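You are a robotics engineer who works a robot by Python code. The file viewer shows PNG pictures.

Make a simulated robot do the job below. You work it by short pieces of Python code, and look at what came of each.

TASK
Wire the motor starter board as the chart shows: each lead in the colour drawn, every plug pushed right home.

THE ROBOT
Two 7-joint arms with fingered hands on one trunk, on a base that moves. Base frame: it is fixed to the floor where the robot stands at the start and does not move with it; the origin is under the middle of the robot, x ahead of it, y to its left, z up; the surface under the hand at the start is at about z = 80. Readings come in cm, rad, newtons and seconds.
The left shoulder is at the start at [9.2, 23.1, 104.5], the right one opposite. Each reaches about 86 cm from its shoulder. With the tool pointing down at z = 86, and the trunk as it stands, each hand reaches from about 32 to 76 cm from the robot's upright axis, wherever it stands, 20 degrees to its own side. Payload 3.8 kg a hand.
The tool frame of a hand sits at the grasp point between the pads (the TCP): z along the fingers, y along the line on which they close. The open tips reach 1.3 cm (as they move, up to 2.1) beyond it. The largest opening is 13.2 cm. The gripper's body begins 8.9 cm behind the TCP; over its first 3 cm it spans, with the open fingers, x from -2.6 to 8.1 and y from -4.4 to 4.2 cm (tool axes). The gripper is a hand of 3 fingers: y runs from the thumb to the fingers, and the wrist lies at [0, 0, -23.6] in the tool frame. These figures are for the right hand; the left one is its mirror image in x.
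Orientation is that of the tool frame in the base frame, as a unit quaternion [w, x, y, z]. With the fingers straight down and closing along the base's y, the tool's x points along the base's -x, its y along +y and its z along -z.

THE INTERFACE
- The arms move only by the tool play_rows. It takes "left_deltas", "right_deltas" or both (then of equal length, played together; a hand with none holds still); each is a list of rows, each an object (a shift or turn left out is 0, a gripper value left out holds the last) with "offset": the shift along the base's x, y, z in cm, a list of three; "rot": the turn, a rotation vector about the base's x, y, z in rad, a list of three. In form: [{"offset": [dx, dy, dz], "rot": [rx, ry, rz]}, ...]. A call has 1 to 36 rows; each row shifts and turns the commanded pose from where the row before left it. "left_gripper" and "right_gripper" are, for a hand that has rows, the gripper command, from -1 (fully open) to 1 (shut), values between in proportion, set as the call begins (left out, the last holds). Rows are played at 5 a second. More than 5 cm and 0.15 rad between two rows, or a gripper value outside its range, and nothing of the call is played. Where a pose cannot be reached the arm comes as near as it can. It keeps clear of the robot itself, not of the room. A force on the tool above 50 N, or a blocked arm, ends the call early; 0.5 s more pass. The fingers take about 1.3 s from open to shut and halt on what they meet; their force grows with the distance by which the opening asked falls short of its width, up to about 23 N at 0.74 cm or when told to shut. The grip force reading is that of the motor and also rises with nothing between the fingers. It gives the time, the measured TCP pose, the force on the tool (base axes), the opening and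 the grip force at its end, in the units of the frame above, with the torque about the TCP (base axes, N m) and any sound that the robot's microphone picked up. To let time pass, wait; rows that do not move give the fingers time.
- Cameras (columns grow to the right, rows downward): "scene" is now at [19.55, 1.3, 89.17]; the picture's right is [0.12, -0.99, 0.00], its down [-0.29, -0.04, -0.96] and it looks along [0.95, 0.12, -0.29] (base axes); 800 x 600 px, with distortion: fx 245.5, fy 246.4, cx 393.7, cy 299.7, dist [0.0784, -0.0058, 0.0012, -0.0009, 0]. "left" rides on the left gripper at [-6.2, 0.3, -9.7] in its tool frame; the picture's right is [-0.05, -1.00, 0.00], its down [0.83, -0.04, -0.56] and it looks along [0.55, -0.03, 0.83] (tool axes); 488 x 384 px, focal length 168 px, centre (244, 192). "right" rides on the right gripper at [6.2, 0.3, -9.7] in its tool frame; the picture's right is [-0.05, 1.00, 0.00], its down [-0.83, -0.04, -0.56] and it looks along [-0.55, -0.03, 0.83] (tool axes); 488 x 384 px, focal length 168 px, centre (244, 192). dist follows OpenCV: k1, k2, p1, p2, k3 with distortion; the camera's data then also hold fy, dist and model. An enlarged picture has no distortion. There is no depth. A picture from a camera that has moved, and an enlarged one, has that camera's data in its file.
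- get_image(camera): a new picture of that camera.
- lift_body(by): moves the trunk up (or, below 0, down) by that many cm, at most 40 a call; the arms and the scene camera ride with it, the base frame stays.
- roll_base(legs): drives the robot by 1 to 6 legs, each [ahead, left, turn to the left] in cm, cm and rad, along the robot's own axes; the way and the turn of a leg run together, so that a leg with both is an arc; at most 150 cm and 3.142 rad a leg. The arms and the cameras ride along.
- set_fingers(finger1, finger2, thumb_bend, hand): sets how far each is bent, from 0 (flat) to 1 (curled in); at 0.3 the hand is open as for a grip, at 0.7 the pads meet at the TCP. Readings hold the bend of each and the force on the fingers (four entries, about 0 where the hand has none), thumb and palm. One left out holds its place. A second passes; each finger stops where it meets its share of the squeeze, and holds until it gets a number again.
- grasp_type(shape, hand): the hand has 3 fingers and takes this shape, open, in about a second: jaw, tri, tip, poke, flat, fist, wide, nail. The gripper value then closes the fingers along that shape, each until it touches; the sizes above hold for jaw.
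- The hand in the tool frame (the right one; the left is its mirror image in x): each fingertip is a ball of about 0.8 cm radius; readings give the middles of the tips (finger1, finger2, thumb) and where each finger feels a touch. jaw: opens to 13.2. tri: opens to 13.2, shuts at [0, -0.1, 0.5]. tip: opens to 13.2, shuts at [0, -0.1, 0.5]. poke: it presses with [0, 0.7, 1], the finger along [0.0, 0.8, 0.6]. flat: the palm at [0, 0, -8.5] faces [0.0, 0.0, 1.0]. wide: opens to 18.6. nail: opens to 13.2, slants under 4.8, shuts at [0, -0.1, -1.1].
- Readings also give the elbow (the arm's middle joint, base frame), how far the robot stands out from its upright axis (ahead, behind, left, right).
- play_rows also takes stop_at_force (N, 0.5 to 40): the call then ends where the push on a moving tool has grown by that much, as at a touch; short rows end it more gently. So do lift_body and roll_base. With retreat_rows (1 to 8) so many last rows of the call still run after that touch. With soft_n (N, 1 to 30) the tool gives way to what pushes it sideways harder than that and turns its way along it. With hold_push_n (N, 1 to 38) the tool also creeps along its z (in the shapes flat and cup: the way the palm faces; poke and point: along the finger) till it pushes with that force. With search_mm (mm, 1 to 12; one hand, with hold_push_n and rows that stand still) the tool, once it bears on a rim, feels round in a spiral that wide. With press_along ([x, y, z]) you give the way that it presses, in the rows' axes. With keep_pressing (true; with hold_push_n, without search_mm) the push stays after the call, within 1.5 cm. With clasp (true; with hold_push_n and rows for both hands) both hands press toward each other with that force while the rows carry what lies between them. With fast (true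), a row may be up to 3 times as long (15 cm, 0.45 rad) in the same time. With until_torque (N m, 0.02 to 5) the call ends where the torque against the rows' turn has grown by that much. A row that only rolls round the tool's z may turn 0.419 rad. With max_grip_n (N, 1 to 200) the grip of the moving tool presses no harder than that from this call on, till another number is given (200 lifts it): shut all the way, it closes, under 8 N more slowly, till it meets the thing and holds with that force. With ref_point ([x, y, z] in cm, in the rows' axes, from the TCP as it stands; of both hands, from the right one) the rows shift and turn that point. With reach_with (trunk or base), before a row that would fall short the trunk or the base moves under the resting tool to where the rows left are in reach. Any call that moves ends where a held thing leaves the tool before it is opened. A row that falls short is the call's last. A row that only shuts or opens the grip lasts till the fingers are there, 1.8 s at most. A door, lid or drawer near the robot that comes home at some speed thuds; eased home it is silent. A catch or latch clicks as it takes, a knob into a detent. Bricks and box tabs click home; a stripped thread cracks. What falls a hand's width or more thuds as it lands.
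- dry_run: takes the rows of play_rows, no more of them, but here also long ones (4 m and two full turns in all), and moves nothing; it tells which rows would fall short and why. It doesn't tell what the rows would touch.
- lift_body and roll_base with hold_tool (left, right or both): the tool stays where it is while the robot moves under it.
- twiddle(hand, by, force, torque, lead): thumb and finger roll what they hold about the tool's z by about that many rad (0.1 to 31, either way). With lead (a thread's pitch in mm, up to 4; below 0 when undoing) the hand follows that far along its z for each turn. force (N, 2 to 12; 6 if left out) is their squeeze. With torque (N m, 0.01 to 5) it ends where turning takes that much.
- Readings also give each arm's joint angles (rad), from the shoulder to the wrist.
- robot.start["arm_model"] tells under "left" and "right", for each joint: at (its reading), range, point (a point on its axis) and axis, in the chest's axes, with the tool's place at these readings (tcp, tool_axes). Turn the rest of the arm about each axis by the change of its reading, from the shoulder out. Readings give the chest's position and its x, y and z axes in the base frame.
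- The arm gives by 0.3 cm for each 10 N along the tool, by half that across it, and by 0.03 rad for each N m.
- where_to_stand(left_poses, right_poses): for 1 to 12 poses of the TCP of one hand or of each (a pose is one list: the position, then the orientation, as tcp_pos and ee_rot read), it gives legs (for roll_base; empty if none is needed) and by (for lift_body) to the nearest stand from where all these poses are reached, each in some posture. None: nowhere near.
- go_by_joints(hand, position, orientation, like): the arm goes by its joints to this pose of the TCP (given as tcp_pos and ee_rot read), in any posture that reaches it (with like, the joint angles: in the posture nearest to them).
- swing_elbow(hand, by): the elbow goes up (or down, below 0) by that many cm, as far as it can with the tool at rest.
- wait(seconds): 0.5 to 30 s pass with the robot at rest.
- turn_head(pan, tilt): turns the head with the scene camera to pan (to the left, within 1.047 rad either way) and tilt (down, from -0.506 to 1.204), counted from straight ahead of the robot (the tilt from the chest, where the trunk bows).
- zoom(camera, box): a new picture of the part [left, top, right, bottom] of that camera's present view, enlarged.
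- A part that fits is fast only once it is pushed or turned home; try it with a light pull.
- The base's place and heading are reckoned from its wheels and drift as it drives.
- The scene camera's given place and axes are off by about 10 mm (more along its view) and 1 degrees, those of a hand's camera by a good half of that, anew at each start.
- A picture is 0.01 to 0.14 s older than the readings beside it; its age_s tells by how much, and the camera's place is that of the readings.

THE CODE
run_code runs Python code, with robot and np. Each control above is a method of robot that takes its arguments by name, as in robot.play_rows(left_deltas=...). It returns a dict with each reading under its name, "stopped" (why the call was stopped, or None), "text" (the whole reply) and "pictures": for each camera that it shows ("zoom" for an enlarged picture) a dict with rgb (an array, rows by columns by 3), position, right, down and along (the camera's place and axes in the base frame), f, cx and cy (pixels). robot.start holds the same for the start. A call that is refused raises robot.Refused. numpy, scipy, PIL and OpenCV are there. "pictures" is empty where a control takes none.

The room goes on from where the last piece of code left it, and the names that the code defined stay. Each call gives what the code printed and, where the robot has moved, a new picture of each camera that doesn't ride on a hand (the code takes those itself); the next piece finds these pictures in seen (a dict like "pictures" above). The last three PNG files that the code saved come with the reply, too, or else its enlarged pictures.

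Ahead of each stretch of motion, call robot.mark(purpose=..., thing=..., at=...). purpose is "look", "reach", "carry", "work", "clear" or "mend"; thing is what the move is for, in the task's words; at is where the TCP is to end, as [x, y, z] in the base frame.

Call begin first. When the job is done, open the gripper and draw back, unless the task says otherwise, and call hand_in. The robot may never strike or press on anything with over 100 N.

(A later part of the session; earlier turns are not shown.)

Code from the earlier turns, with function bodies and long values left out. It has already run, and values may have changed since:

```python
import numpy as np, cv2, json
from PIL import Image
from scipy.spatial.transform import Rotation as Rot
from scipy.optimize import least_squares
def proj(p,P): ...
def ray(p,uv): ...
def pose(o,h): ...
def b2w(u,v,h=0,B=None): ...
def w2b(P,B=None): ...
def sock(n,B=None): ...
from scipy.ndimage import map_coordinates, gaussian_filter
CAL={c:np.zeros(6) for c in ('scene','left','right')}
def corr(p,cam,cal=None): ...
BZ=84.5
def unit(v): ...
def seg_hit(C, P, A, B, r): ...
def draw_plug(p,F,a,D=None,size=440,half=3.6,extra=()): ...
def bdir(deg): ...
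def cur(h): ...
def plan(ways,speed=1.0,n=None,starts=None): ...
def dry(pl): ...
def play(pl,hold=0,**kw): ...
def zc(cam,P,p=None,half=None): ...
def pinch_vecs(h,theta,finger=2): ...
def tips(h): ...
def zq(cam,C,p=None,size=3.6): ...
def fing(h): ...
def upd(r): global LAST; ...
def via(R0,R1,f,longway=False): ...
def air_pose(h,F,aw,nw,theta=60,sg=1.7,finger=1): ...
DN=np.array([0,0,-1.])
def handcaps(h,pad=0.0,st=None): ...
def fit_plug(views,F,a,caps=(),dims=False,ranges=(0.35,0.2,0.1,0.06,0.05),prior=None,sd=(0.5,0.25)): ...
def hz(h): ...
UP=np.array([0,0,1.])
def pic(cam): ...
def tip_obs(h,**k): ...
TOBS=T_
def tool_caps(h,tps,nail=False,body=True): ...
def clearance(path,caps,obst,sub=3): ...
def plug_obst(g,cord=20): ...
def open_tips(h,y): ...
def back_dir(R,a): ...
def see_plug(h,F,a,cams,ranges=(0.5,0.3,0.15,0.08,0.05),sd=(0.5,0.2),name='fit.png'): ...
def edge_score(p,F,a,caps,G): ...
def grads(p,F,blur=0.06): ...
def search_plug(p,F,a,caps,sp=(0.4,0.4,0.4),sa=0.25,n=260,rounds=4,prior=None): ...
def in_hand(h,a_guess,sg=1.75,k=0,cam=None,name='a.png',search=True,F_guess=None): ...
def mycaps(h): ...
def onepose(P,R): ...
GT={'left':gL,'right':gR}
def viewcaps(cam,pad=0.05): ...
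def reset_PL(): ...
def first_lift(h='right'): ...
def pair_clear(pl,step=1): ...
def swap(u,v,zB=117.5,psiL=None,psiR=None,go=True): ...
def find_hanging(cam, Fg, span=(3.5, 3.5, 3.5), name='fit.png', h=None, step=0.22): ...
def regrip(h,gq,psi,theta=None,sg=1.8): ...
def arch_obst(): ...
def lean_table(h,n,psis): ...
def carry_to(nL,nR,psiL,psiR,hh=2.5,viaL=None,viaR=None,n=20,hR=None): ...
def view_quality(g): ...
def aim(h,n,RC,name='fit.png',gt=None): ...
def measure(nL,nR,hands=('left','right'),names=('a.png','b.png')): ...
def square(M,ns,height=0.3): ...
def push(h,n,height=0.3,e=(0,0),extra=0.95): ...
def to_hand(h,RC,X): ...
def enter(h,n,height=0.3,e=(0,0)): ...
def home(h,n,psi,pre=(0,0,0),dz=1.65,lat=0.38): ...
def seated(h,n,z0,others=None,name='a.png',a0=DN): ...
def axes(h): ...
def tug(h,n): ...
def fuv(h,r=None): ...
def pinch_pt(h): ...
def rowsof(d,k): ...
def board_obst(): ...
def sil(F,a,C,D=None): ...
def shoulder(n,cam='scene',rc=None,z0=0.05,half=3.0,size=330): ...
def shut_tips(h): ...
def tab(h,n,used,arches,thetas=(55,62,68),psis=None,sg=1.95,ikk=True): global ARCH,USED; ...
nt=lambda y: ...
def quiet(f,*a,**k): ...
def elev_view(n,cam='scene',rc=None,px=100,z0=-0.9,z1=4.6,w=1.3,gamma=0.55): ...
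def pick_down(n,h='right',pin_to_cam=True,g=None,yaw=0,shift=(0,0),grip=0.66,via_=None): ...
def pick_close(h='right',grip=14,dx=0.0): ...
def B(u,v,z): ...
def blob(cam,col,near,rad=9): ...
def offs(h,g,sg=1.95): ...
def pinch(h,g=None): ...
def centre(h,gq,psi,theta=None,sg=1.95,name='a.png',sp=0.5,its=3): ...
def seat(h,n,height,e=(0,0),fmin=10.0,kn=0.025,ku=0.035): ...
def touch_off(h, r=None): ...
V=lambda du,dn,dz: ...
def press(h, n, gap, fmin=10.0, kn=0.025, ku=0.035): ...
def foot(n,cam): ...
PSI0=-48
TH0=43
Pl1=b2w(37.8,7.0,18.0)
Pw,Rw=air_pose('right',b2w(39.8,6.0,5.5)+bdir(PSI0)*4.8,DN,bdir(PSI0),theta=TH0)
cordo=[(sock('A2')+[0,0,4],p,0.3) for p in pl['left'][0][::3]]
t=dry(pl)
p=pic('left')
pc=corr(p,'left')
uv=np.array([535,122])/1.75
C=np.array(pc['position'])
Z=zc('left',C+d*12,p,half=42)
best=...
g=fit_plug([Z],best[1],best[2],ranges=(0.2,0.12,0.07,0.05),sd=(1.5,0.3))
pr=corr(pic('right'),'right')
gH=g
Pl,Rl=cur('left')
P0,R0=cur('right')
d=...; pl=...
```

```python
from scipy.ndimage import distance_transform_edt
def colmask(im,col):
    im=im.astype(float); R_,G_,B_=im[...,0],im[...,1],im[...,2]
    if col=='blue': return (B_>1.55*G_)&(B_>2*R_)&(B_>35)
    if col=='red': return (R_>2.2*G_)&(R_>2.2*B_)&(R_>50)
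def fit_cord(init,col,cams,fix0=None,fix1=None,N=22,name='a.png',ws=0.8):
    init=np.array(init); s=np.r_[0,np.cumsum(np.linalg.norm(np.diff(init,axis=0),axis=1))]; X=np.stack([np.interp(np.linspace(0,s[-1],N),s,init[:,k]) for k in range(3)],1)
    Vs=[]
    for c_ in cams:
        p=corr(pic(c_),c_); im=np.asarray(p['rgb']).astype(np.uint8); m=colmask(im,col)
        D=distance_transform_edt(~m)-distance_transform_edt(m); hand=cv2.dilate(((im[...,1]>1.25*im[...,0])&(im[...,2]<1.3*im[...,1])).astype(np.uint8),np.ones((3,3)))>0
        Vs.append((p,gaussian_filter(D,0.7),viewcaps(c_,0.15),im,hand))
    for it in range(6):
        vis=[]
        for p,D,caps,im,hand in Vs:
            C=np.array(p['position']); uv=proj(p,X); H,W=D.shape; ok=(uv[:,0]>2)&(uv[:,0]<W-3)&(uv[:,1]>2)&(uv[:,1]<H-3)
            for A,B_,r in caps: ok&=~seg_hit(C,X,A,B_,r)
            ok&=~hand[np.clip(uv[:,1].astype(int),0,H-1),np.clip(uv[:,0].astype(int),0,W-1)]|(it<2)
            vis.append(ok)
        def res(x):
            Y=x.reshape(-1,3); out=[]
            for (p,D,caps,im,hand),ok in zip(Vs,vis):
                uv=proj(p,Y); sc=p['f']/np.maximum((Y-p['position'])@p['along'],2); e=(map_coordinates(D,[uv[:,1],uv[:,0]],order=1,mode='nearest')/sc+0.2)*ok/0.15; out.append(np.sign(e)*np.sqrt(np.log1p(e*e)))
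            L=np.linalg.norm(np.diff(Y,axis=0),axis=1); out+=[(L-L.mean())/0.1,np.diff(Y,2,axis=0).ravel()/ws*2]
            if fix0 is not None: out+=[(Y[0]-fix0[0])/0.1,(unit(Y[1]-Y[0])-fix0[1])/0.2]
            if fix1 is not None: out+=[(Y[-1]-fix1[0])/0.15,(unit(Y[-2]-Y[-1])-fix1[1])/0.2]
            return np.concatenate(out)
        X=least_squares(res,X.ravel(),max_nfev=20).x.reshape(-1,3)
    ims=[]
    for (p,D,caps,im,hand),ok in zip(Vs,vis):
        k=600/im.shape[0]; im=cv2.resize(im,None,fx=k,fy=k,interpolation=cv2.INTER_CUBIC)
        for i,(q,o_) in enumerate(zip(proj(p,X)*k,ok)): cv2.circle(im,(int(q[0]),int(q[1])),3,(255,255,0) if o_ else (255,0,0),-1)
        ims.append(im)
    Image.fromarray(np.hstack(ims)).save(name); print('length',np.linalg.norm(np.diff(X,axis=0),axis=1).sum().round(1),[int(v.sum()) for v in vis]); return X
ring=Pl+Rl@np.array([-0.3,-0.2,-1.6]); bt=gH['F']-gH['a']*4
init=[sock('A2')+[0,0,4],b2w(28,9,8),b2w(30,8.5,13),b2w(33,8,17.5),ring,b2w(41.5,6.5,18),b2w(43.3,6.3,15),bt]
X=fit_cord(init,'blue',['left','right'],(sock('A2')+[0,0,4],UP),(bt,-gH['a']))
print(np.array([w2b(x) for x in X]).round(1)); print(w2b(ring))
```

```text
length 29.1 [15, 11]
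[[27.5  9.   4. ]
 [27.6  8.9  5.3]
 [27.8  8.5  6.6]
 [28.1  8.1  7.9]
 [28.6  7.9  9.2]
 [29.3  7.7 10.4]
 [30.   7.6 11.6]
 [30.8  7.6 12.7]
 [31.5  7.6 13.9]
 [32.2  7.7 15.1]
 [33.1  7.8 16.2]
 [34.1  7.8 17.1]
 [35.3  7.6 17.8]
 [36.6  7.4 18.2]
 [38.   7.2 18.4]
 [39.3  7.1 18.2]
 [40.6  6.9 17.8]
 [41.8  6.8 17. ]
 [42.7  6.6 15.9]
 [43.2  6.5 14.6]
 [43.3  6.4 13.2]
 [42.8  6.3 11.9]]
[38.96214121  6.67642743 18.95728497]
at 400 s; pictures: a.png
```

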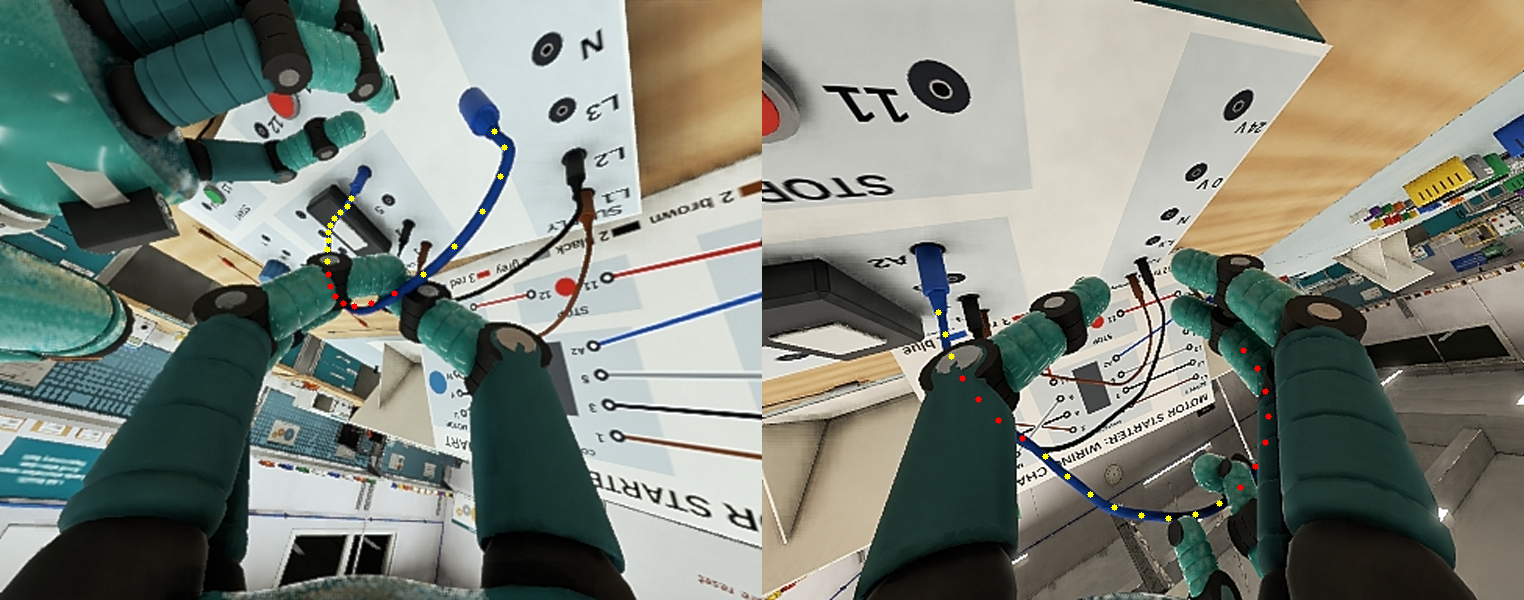

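```python
cordo=[(X[i],X[i+1],0.22) for i in range(len(X)-1)]+plug_obst(gH,1)
G=X[9]; tg=unit(X[10]-X[8]); res_=[]
for phi in (0,20,35,50):
    z0=unit(np.cross(np.cross(tg,DN),tg)); z0=unit(DN-tg*(DN@tg)); zt=Rot.from_rotvec(tg*np.radians(phi)).apply(z0)
    if zt@bdir(180)<-0.05: zt=Rot.from_rotvec(-tg*np.radians(phi)).apply(z0)
    x=-tg; Rg=np.stack([x,np.cross(zt,x),zt],1); Pg=G-Rg@np.array([0,0,0.45])
    for bk in (5.0,):
        way=[(P0+bdir(-50)*3.5+[0,0,2.0],via(R0,Rg,0.15)),(Pg-zt*(bk+1.5)+bdir(0)*2.5,via(R0,Rg,0.7)),(Pg-zt*3.5,Rg),(Pg,Rg)]
        pl=plan({'right':way},speed=0.75); n_=len(pl['right'][0]); cp=tool_caps('right',open_tips('right',2.2))
        print(phi,n_,dry(pl)[:110],clearance(pl['right'],cp,cordo),clearance(pl['right'],cp,board_obst())[0],clearance(pl['right'],cp,arch_obst())[0],pair_clear({**pl,'left':(np.array([Pl]*n_),Rot.from_matrix([Rl]*n_))})); res_.append((pl,Pg,Rg))
```

```text
0 16 every row is in reach (1.18, {'row': np.float64(15.0), 'cap': 10, 'ob': 8}) 6.73 6.44 (2.1, 15)
20 15 right hand would fall short: row 3, 4, 5 (row 3: the arm would meet the robot's body; short by 2.0 cm and 0.08 (1.16, {'row': np.float64(14.0), 'cap': 5, 'ob': 10}) 6.73 6.9 (2.01, 14)
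35 14 right hand would fall short: row 2, 3, 4, 5, 6, 7 (row 2: the arm would meet the robot's body; short by 0.6 cm (1.13, {'row': np.float64(13.0), 'cap': 5, 'ob': 10}) 6.73 7.38 (2.02, 13)
50 14 right hand would fall short: row 2, 3, 4, 5, 6, 7, 8 (row 2: the arm would meet the robot's body; short by 0.9 (1.11, {'row': np.float64(13.0), 'cap': 5, 'ob': 10}) 6.73 7.94 (2.04, 12)
at 400 s; pictures: scene
```

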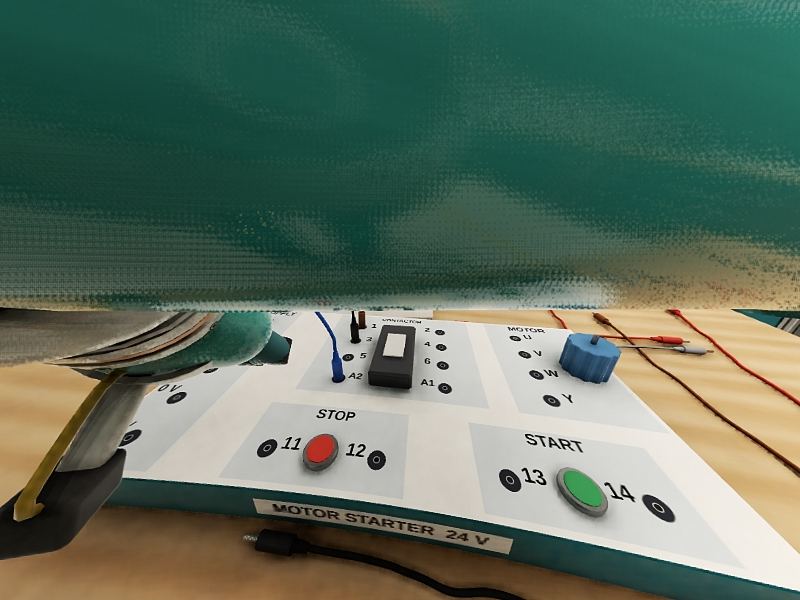

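```python
_,Pg,Rg=res_[0]; zt=Rg[:,2]; Pg=G-Rg@np.array([0,0,-0.5])
way=[(P0+bdir(-50)*3.5+[0,0,2.0],via(R0,Rg,0.15)),(Pg-zt*7.5+bdir(0)*2.5,via(R0,Rg,0.7)),(Pg-zt*4.5,Rg),(Pg,Rg)]
pl=plan({'right':way},speed=0.75); n_=len(pl['right'][0]); cp=tool_caps('right',open_tips('right',2.2)); t=dry(pl)
print(t,clearance(pl['right'],cp,cordo),pair_clear({**pl,'left':(np.array([Pl]*n_),Rot.from_matrix([Rl]*n_))})); assert 'every row' in t
robot.mark(purpose='mend',thing='blue lead: hold its cord up with the right hand',at=[float(x) for x in Pg])
r=play(pl,hold=2)
X=fit_cord(X,'blue',['scene','left','right'],(sock('A2')+[0,0,4],UP),(bt,-gH['a']))
P,R=cur('right'); print(((X[7:12]-P)@R).round(2))
```

```text
every row is in reach (1.17, {'row': np.float64(15.0), 'cap': 10, 'ob': 8}) (2.05, 16)
right at [54.23 48.68 99.18] off [-0.17 -0.17 -0.16] ang 0.24 F [0.19, -0.04, -0.06] q [ 1.66  0.71 -1.52  1.82  1.63 -0.37 -1.64]
length 29.4 [14, 15, 13]
[[ 2.5  -0.3  -0.11]
 [ 1.08 -0.31 -0.04]
 [-0.33 -0.3   0.06]
 [-1.73 -0.28  0.23]
 [-3.11 -0.15  0.52]]
at 403 s; pictures: scene
```

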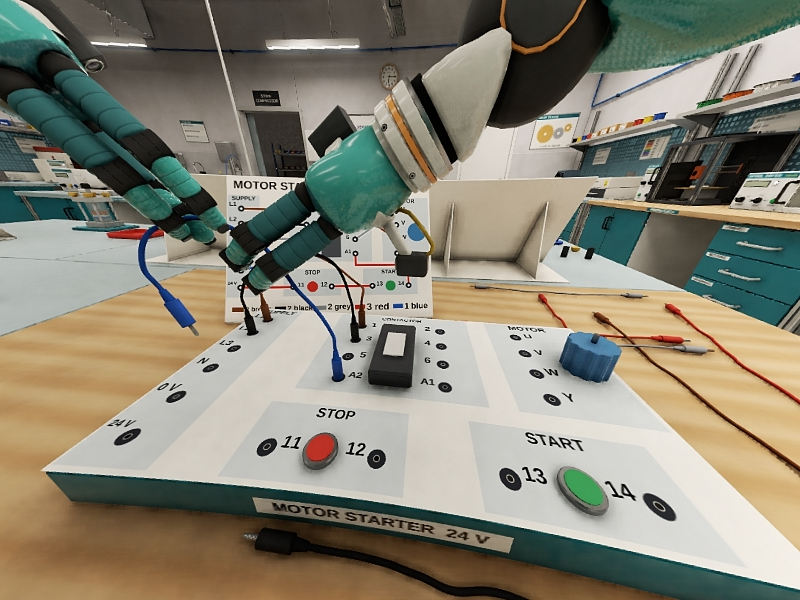

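```python
d=R@np.array([0,-0.2,0.45])
r=upd(robot.play_rows(right_deltas=rowsof(d,2)+[{}]*2)); r=upd(robot.play_rows(right_deltas=[{}]*3,right_gripper=1.0,max_grip_n=8)); fing('right')
pic('left'); Pl,Rl=cur('left'); PSI_L=78
Pw,Rw=air_pose('left',b2w(40.5,6.5,5.5)+bdir(PSI_L)*8,DN,bdir(PSI_L),theta=55)
pl=plan({'left':[(Pl-Rl[:,2]*2.5+bdir(90)*1.5,Rl),(b2w(47,6,20),via(Rl,Rw,0.3)),(b2w(50,5,14),via(Rl,Rw,0.8)),(Pw,Rw)]},speed=0.65); n_=len(pl['left'][0]); P,R=cur('right')
cordo=[(X[i],X[i+1],0.22) for i in range(len(X)-1)]+plug_obst(gH,1)
print(n_,dry(pl),clearance(pl['left'],tool_caps('left',open_tips('left',2.5)),cordo),pair_clear({**pl,'right':(np.array([P]*n_),Rot.from_matrix([R]*n_))}))
Image.fromarray(hz('right')).save('b.png')
```

```text
right tips [[1.14, 0.51, 0.51], [-1.24, 0.44, 0.51], [0.01, -0.15, 0.41]] bend [0.71, 0.71, 0.7] forces [0.1, 0.0, 0.0, 0.0, 0.1, 0.0] touch None F [0.09, 0.14, 0.0] grip 7.8
12 every row is in reach (0.81, {'row': np.float64(1.7), 'cap': 10, 'ob': 16}) (2.15, 0)
at 407 s; pictures: scene, b.png
```

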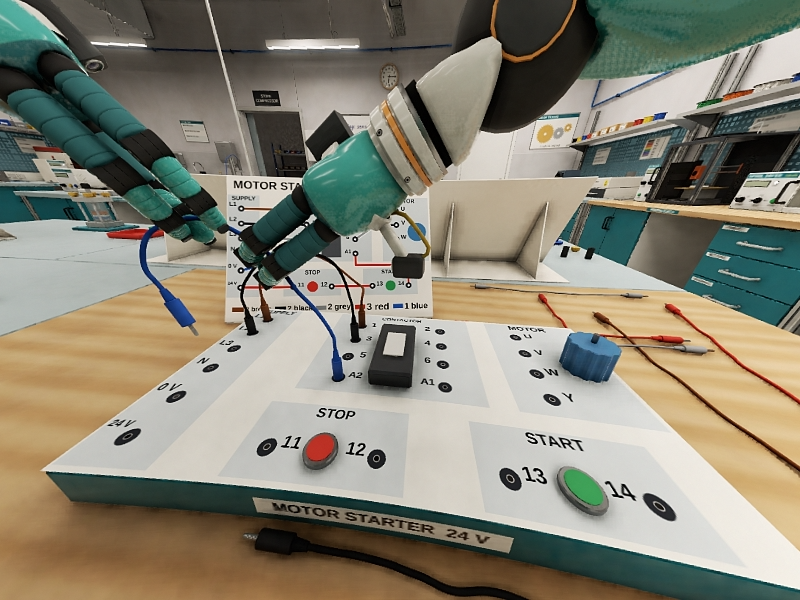

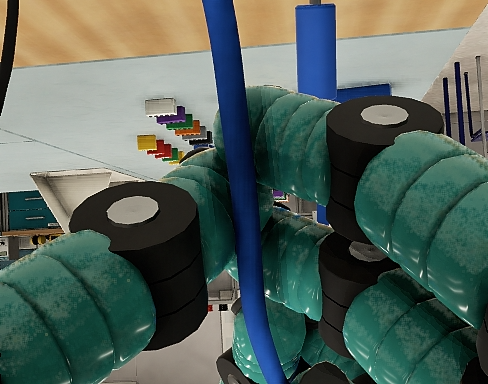

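```python
robot.mark(purpose='mend',thing='blue lead: bring the left hand round to the hanging plug',at=[float(x) for x in Pw])
pl={'left':(np.vstack([pl['left'][0][:1],pl['left'][0]]),Rot.from_quat(np.vstack([pl['left'][1].as_quat()[:1],pl['left'][1].as_quat()])))}
r=play(pl,hold=3,left_gripper=0.58)
Z=zq('scene',b2w(38,6,8),size=10); Image.fromarray(np.asarray(Z['rgb']).astype(np.uint8)).save('c.png')
Image.fromarray(np.hstack([np.asarray(pic(c)['rgb']).astype(np.uint8) for c in ('left','right')])).resize((1708,672),Image.LANCZOS).save('b.png')
```

```text
left at [55.01 64.6  92.47] off [ 0.11 -0.04  0.19] ang 0.46 F [0.01, 0.06, -0.19] q [ 0.74  1.7  -0.85  1.98 -1.03  0.8   1.03]
at 411 s; pictures: scene, c.png, b.png
```

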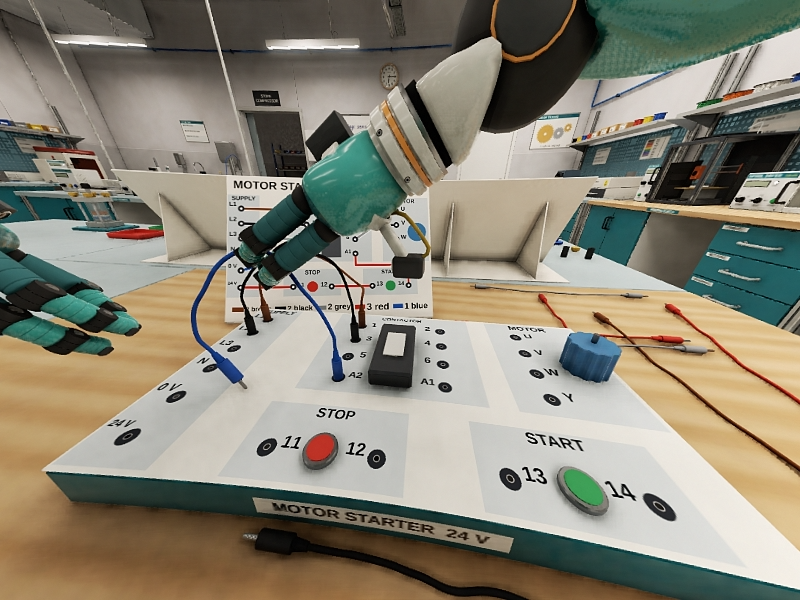

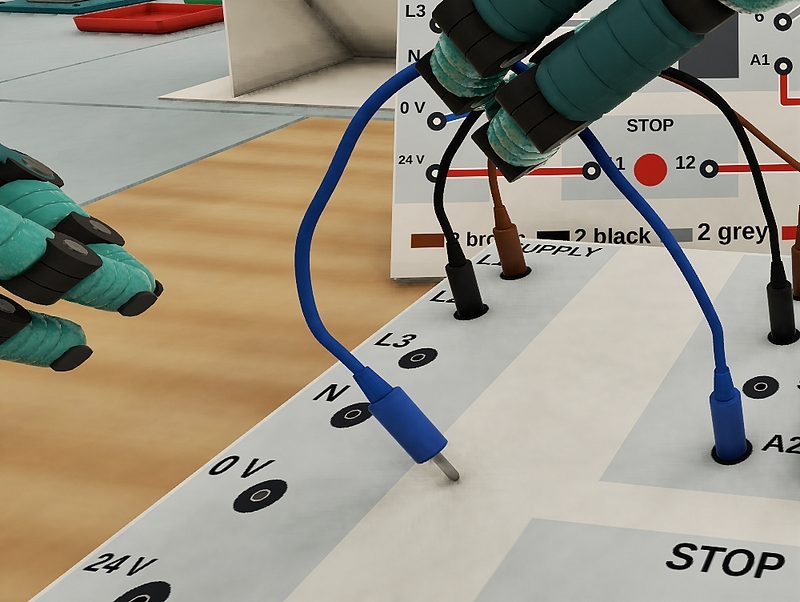

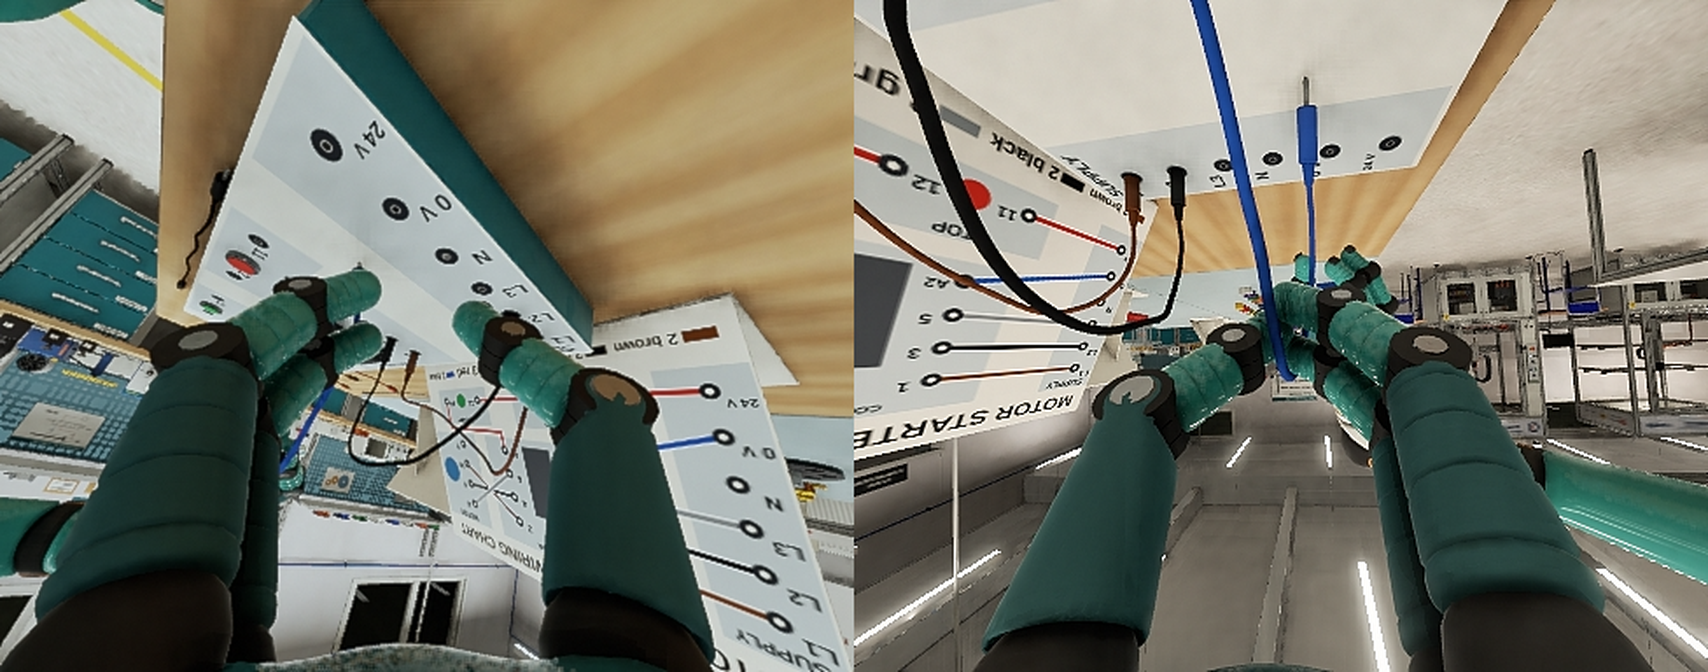

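```python
print({k:v.round(3) for k,v in CAL.items()}, len(TOBS),[sum(t['cam']==h for t in TOBS) for h in ('left','right')])
tip_obs('left',draw='a.png')
gH=see_plug('left',b2w(37,6,1.2),unit(b2w(-0.5,0,-0.85)-b2w(0,0,0)),['scene','right'],ranges=(0.9,0.6,0.4,0.25,0.15,0.08,0.05),sd=(1,0.4),name='b.png'); print(w2b(gH['F']),w2b(gH['tip']),gH['a']@bdir(90),gH['a']@bdir(180),gH['a'][2])
```

```text
{'scene': array([ 0.246, -0.404, -0.501,  0.006, -0.011, -0.012]), 'left': array([ 0.273,  0.143,  0.353, -0.005,  0.012,  0.003]), 'right': array([ 0.217, -0.026,  0.14 ,  0.016, -0.006,  0.01 ])} 6 [3, 3]
left 0 29 shift(tool) [ 0.06  0.03 -0.03] r 0.79
left 1 25 shift(tool) [-0.05 -0.06  0.05] r 0.71
left 2 25 shift(tool) [-0.05 -0.05  0.02] r 0.82
left ['scene', 'right'] F [53.82 54.37 85.7 ] a [-0.132 -0.482 -0.866] tool [ 2.56  4.41 11.36] [-0.205  0.143  0.968] [70, 73] 0.41 tips(s,d) [(-10.13, 6.04), (-10.62, 3.66), (-11.05, 6.95)]
[37.89228658  6.13359516  1.20139048] [3.72098625e+01 6.08279577e+00 1.45388589e-02] -0.4981197801436248 -0.03707984673268559 -0.8663150521582478
at 411 s; pictures: a.png, b.png
```

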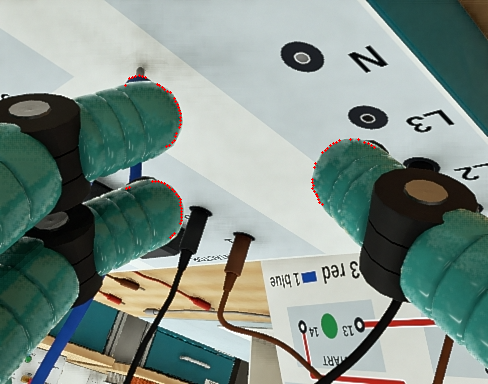

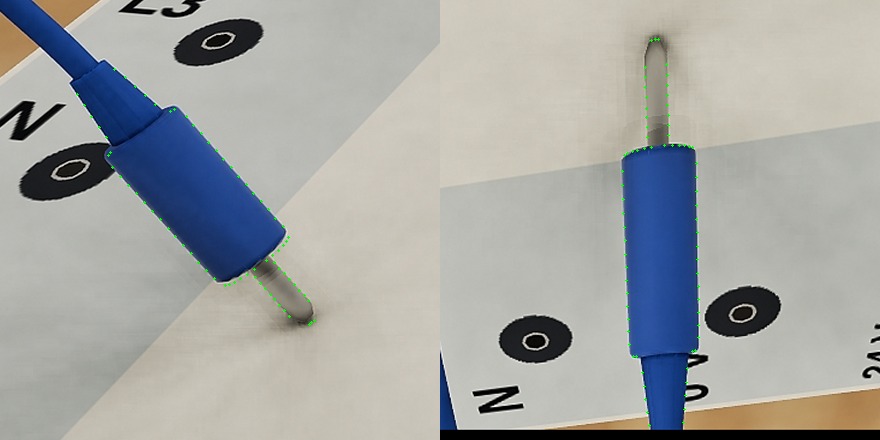

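```python
def floor_clear(pl_,caps,z=None):
    P,R=pl_; Rm=R.as_matrix(); z=BZ if z is None else z
    return round(min(min((P+Rm@c[0])[:,2].min(),(P+Rm@c[1])[:,2].min())-c[2]-z for c in caps),2)
bt=gH['F']-gH['a']*4; P,R=cur('right')
init=[sock('A2')+[0,0,4],b2w(28,8.5,8),b2w(30.5,7.6,12.5),b2w(33,7.7,15),b2w(36.5,7.3,15),b2w(39.5,6.8,12),b2w(41.3,6.4,8.5),bt]
X=fit_cord(init,'blue',['scene','right'],(sock('A2')+[0,0,4],UP),(bt,-gH['a']),name='c.png'); print(np.array([w2b(x) for x in X[10:]]).round(1))
cordo=[(X[i],X[i+1],0.22) for i in range(len(X)-1)]+plug_obst(gH,1)
for th in (60,66):
  for psi in (70,85,95):
    Pg,Rg=air_pose('left',gH['F'],gH['a'],bdir(psi),theta=th,sg=1.95)
    pl=plan({'left':[(Pg-Rg[:,2]*2.5+bdir(90)*1.5,Rg),(Pg,Rg)]},speed=0.5); n_=len(pl['left'][0]); cp=tool_caps('left',open_tips('left',2.15))
    print(th,psi,n_,dry(pl)[:80],clearance(pl['left'],cp,cordo),floor_clear(pl['left'],cp),pair_clear({**pl,'right':(np.array([P]*n_),Rot.from_matrix([R]*n_))}))
```

```text
length 28.8 [18, 11]
[[33.6  7.4 15.4]
 [35.   7.2 15.5]
 [36.3  7.1 15.1]
 [37.3  7.  14.2]
 [38.2  6.9 13.2]
 [39.   6.7 12.1]
 [39.8  6.5 11. ]
 [40.4  6.4  9.8]
 [40.9  6.3  8.5]
 [41.   6.3  7.1]
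 [40.6  6.3  5.8]
 [39.9  6.3  4.6]]
60 70 13 every row is in reach (-0.53, {'row': np.float64(8.3), 'cap': 5, 'ob': 19}) 1.02 (6.95, 12)
60 85 12 every row is in reach (-0.13, {'row': np.float64(7.7), 'cap': 5, 'ob': 19}) 1.31 (7.52, 11)
60 95 13 every row is in reach (0.13, {'row': np.float64(8.7), 'cap': 5, 'ob': 19}) 1.53 (7.99, 12)
66 70 12 every row is in reach (-0.55, {'row': np.float64(7.0), 'cap': 5, 'ob': 19}) 1.07 (6.68, 11)
66 85 11 every row is in reach (-0.11, {'row': np.float64(6.3), 'cap': 5, 'ob': 19}) 1.36 (7.24, 10)
66 95 12 every row is in reach (0.18, {'row': np.float64(7.7), 'cap': 5, 'ob': 19}) 1.58 (7.73, 11)
at 411 s; pictures: scene, c.png
```

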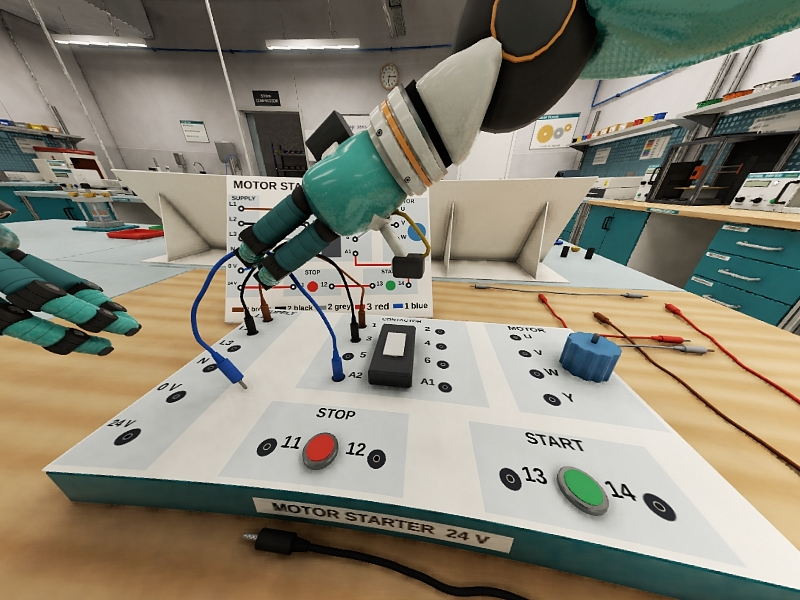

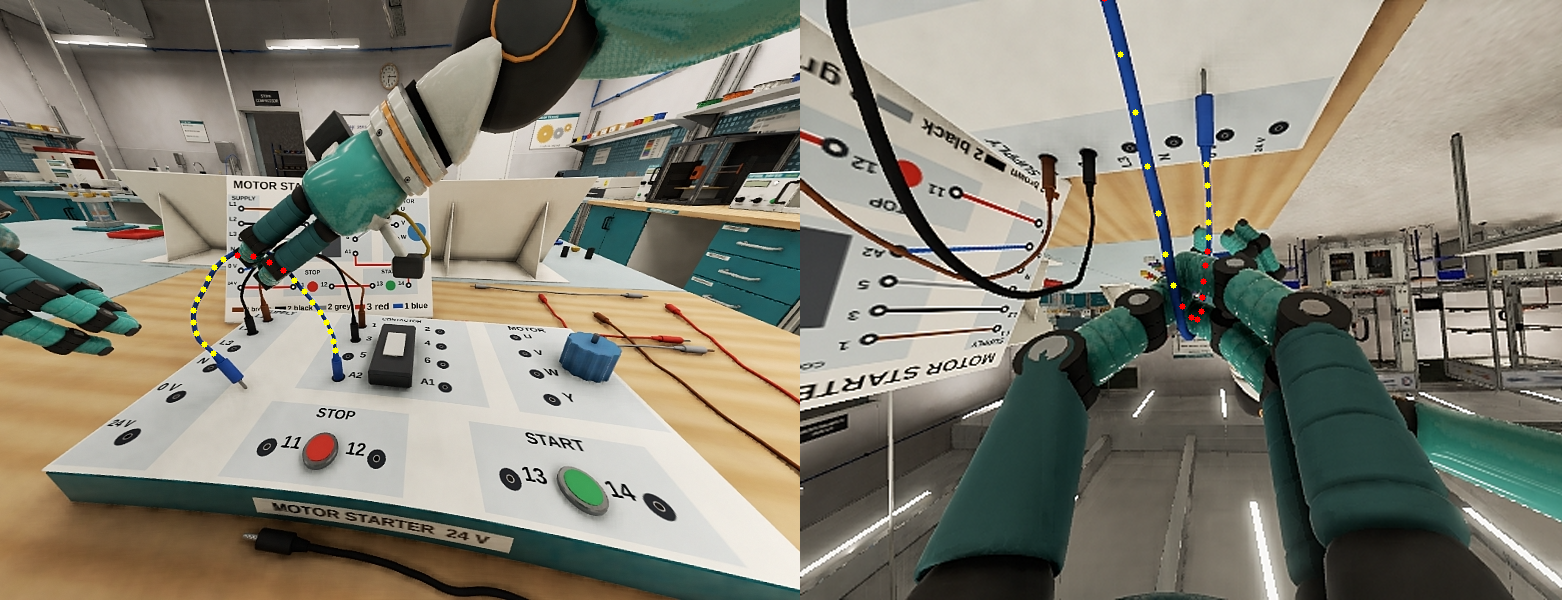

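```python
def seeN(h,F,a,cams=None,sp=0.4,name='a.png',prior=None,first=None):
    # the plug from every camera that has a clear view of it
    o_='left' if h=='right' else 'right'; V=[]
    for cam in (cams or (h,'scene',o_)):
        p=pic(cam); pc=corr(p,cam); C=np.array(pc['position']); Q=np.array([F+a*0.8,F-a*0.3,F-a*1.3,F-a*2.4,F-a*3.3]); uv=proj(pc,Q); H,W=pc['rgb'].shape[:2]
        if (F-C)@pc['along']<3 or not((uv[:,0]>8)&(uv[:,0]<W-8)&(uv[:,1]>8)&(uv[:,1]<H-8)).all(): continue
        caps=viewcaps(cam,0.04 if cam==h else 0.12); hid=np.zeros(5,bool)
        for A,B_,r in caps: hid|=seg_hit(C,Q+(C-Q)/np.linalg.norm(C-Q,axis=1)[:,None]*0.9,A,B_,r)
        if cam!=h and hid.sum()>3: continue
        Z=zq(cam,F-a*1.2,p,size=4.0); Z['caps']=caps; V.append(Z)
    Z=V[0]; F,a,sc=search_plug(Z,F,a,handcaps(h,0.03),sp=(sp,)*3,sa=0.06)
    g=fit_plug([Z],F,a,ranges=(0.2,0.12,0.07,0.05),sd=(1.0,0.12)); F,a=g['F'],g['a']; F1=F.copy(); C=np.array(Z['position'])
    if len(V)>1:
        oth=[(v,grads(v,F,0.05)) for v in V[1:]]; best=(-1e9,F,a)
        for dd in np.arange(-0.9,0.91,0.09):
            for dr in np.arange(-0.5,0.51,0.25):
                T=F+a*1.3; Q=F-a*2.8; T2=T+unit(T-C)*dd; Q2=Q+unit(Q-C)*(dd+dr); a2=unit(T2-Q2); F2=T2-a2*1.3
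                for v,G in oth: pass
                s=sum(max(edge_score(v,F2+e_,a2,v['caps'],G) for e_ in (0,0.15*np.cross(unit(F-v['position']),unit(F-C)),-0.15*np.cross(unit(F-v['position']),unit(F-C)))) for v,G in oth)-2*dd**2-3*dr**2
                if s>best[0]: best=(s,F2,a2)
        g=fit_plug(V,best[1],best[2],ranges=(0.25,0.16,0.1,0.07,0.05),sd=(0.4,0.12),prior=prior)
    g['V']=V; P,R=cur(h); g['t']=(R.T@(g['F']-P),R.T@g['a']); g['F1']=F1
    print(h,[v['cam'] for v in V],'F',g['F'].round(2),'a',g['a'].round(3),g['n'],round(g['med'],2),'score',round(sc),'vs own view',round((g['F']-F1)@unit(F1-C),2))
    Image.fromarray(np.hstack([draw_plug(v,g['F'],g['a'],extra=tips(h)) for v in V])).save(name); return g
TH=64; psi=88
Pg,Rg=air_pose('left',gH['F'],gH['a'],bdir(psi),theta=TH,sg=1.95)
pl=plan({'left':[(Pg-Rg[:,2]*2.5+bdir(90)*1.5+Rg[:,1]*0.9,Rg),(Pg,Rg)]},speed=0.5); cp=tool_caps('left',open_tips('left',2.15)); t=dry(pl)
print(t,clearance(pl['left'],cp,cordo)); assert 'every row' in t
robot.mark(purpose='mend',thing='blue lead: take the slipped plug again',at=[float(x) for x in Pg])
r=play(pl,hold=2,left_gripper=0.6,max_grip_n=24)
g=seeN('left',gH['F'],gH['a']); offs('left',g)
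```

```text
every row is in reach (0.57, {'row': np.float64(7.3), 'cap': 5, 'ob': 19})
left at [54.36 55.33 87.71] off [-0.09  0.08 -0.28] ang 0.35 F [0.1, 0.1, -0.12] q [ 0.68  1.35 -0.88  1.76 -0.76  0.83  0.65]
left ['left', 'scene', 'right'] F [53.85 54.41 85.66] a [-0.125 -0.485 -0.866] [60, 42, 56] 0.73 score 66 vs own view -0.03
off (a,n,u) [-0.15 -0.16 -0.07] angle 0.3
at 413 s; pictures: scene, a.png
```

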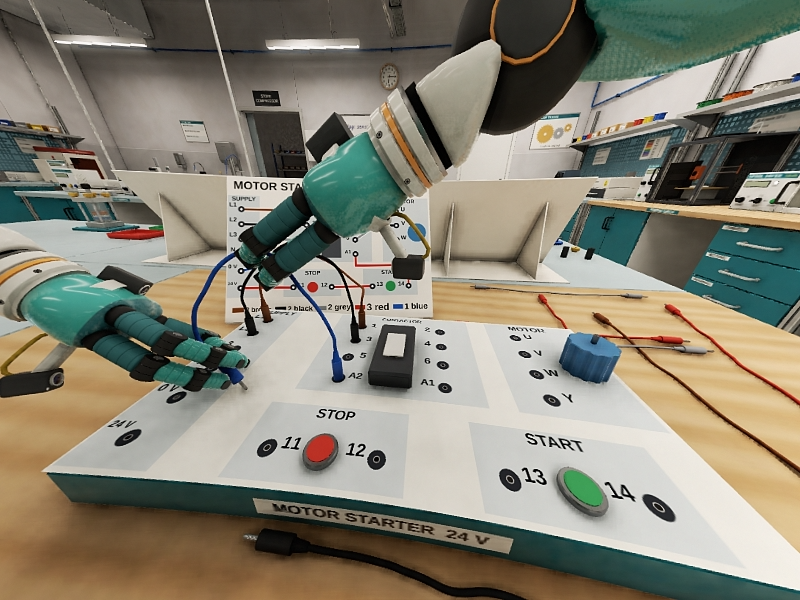

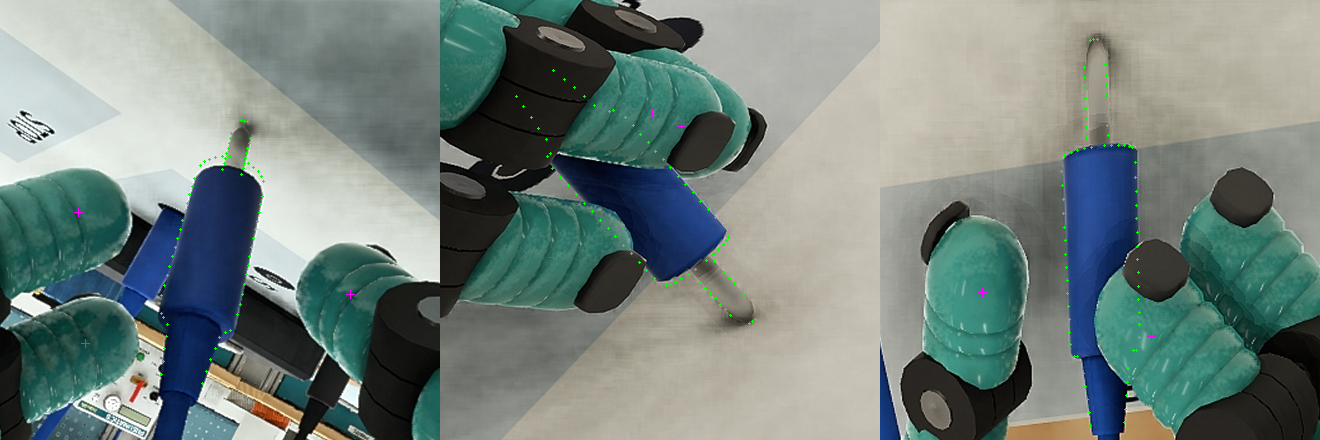

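```python
_seeN=seeN
def seeN(h,F,a,**k):
    g=_seeN(h,F,a,**k); Z=g['V'][0]; C=np.array(Z['position'])
    if len(g['V'])>1:
        Fm,am=g['F'],g['a']; M_=Fm-am*1.6; d=unit(M_-C); T_=Fm+am*1.0; Q_=Fm-am*3.0
        pr=lambda F,a:[(np.linalg.norm(F+a*1.0-C)-np.linalg.norm(T_-C))/0.03,(np.linalg.norm(F-a*3.0-C)-np.linalg.norm(Q_-C))/0.03]
        g2=fit_plug([Z],Fm,am,ranges=(0.25,0.16,0.1,0.07,0.05),sd=(0.6,0.2),prior=pr); g['Fw']=Fm; g.update(F=g2['F'],a=g2['a'],med=g2['med'],tip=g2['tip']); g['n'][0]=g2['n'][0]
        P,R=cur(h); g['t']=(R.T@(g['F']-P),R.T@g['a']); print('  own lateral shift',(g['F']-Fm).round(2),round(g2['med'],2))
    return g
g=seeN('left',gH['F'],gH['a']); e=offs('left',g)
P,R=cur('left'); a,n,u,c=pinch_vecs('left',TH,1); d=R@(a*e[0]+n*e[1]+u*e[2])
r=upd(robot.play_rows(left_deltas=rowsof(d,2)+[{}]*2)); g=seeN('left',g['F'],g['a'],sp=0.15); e=offs('left',g)
if abs(e[1])<0.16 and abs(e[0])<0.2:
    pinch('left'); print('touch off',round(touch_off('left'),2)); gi=in_hand('left',g['a'],sg=1.95,name='b.png'); GT['left']=gi['t']
```

```text
left ['left', 'scene', 'right'] F [53.85 54.41 85.66] a [-0.125 -0.485 -0.866] [60, 43, 56] 0.74 score 65 vs own view -0.08
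  own lateral shift [ 0.05 -0.02  0.14] 0.37
off (a,n,u) [-0.26 -0.24 -0.11] angle 0.4
left ['left', 'scene', 'right'] F [53.85 54.42 85.74] a [-0.125 -0.487 -0.864] [69, 43, 54] 0.49 score 64 vs own view -0.08
  own lateral shift [ 0.02 -0.01  0.04] 0.32
off (a,n,u) [-0.02  0.15  0.01] angle 0.2
left tips [[-1.2, 0.75, 0.15], [1.21, 2.13, 0.48], [0.04, -1.03, 0.46]] bend [0.72, 0.62, 0.7] forces [12.8, 0.1, 0.0, 0.0, 12.5, 0.0] touch [[-1.11, 0.14, 0.2], None, [-0.52, -0.72, 0.07]] F [-0.14, -0.06, -0.12] grip 12.2
touch off 0.56
left in hand: F [54.07 54.64 85.71] a [-0.206 -0.479 -0.854] tool [-1.6  -0.59  1.79] [-0.451 -0.083  0.888] [66] 0.24 s -1.82 off [0.16 0.36 0.12] a.u 0.06 theta 63
at 416 s; pictures: scene, a.png, b.png
```

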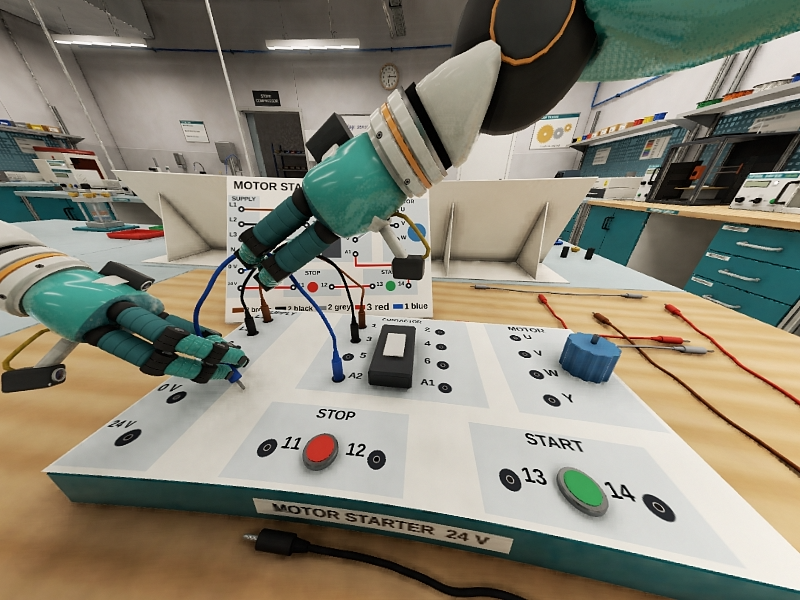

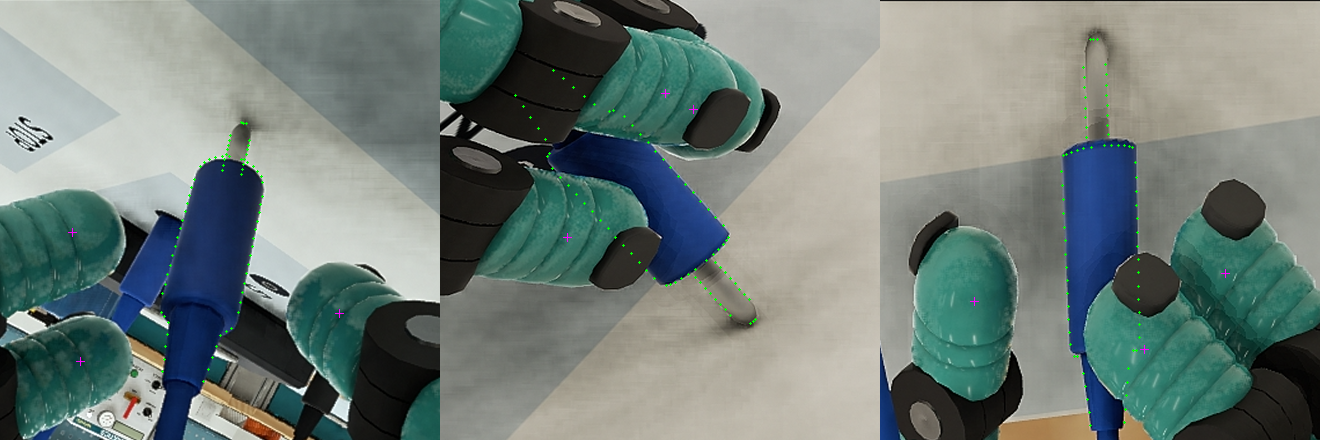

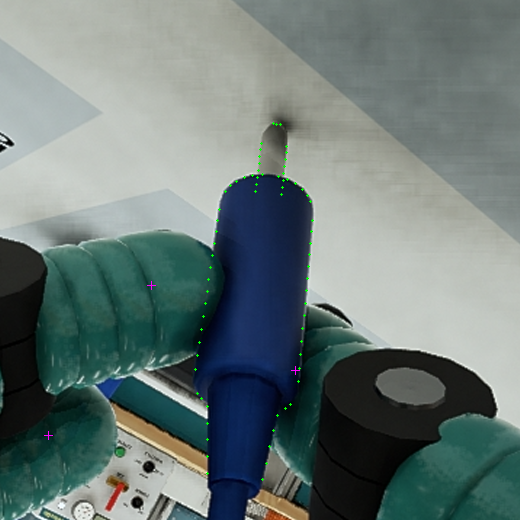

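```python
DT={'left':np.array([0.2,0.0,0.37]),'right':np.zeros(3)}
if '_pose0' not in globals(): _pose0=pose
def pose(st,h):
    P,R=_pose0(st,h); return P+R@DT[h],R
robot.mark(purpose='mend',thing='blue lead: centre the pinch on the plug',at=[float(x) for x in cur('left')[0]])
P,R=cur('left'); a,n,u,c=pinch_vecs('left',TH,1); d=R@(n*0.42-a*0.15)
r=upd(robot.play_rows(left_deltas=[{}]+rowsof(d,2)+[{}]*2,left_gripper=0.6)); g=seeN('left',g['F'],g['a'],sp=0.3); e=offs('left',g)
if abs(e[1])>0.13 or abs(e[0])>0.2:
    P,R=cur('left'); d=R@(a*e[0]+n*e[1]+u*e[2])*0.8
    r=upd(robot.play_rows(left_deltas=rowsof(d,2)+[{}]*2)); g=seeN('left',g['F'],g['a'],sp=0.15); e=offs('left',g)
if abs(e[1])<0.16 and abs(e[0])<0.22:
    pinch('left'); print('touch off',round(touch_off('left'),2)); gi=in_hand('left',g['a'],sg=1.95,name='b.png'); GT['left']=gi['t']
```

```text
left ['left', 'scene', 'right'] F [53.89 55.06 85.7 ] a [-0.206 -0.437 -0.876] [58, 39, 57] 0.55 score 66 vs own view -0.12
  own lateral shift [ 0.05 -0.02  0.11] 0.46
off (a,n,u) [-0.46  0.5   0.  ] angle 5.1
left ['left', 'scene', 'right'] F [53.9  55.06 85.69] a [-0.205 -0.444 -0.872] [58, 46, 61] 0.56 score 66 vs own view -0.23
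  own lateral shift [ 0.11 -0.07  0.22] 0.41
off (a,n,u) [-0.17  0.22  0.01] angle 4.0
at 418 s; pictures: scene, a.png
```

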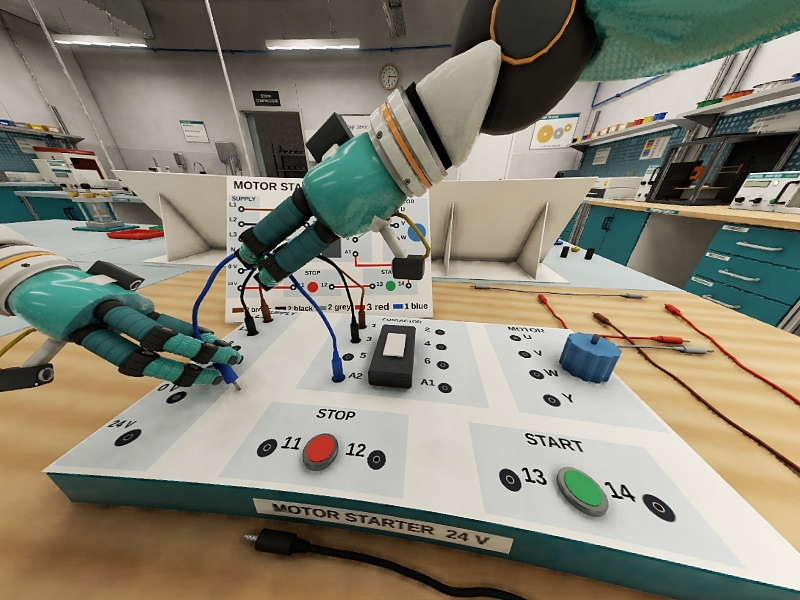

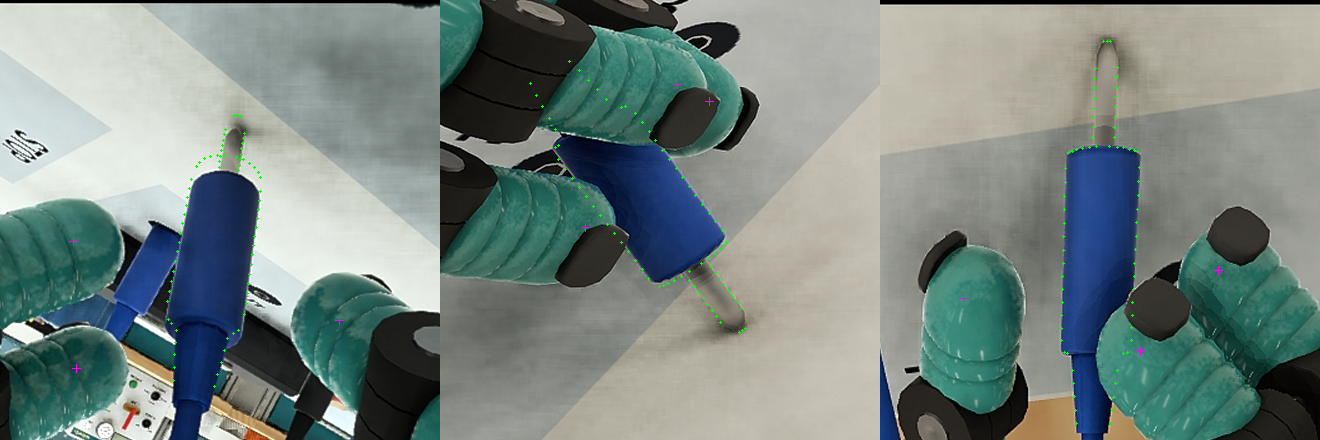

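```python
P,R=cur('left'); d=R@(-0.14*a+0.14*n)
r=upd(robot.play_rows(left_deltas=rowsof(d,1)+[{}]*1)); pinch('left'); print('touch off',round(touch_off('left'),2)); gi=in_hand('left',g['a'],sg=1.95,name='b.png'); GT['left']=gi['t']
```

```text
left tips [[-1.25, 0.98, 0.26], [1.2, 2.25, 0.49], [-0.07, -0.88, 0.39]] bend [0.7, 0.62, 0.7] forces [16.3, 0.0, 0.0, 0.1, 16.1, 0.1] touch [[-0.91, 0.59, 0.39], None, [-0.22, -0.39, 0.39]] F [-0.07, 0.24, -0.1] grip 15.6
touch off -0.29
left in hand: F [53.97 54.99 85.98] a [-0.143 -0.431 -0.891] tool [-1.47 -0.18  2.1 ] [-0.473 -0.165  0.865] [59] 0.19 s -1.96 off [-0.15 -0.04 -0.09] a.u 0.06 theta 60
at 420 s; pictures: scene, b.png
```

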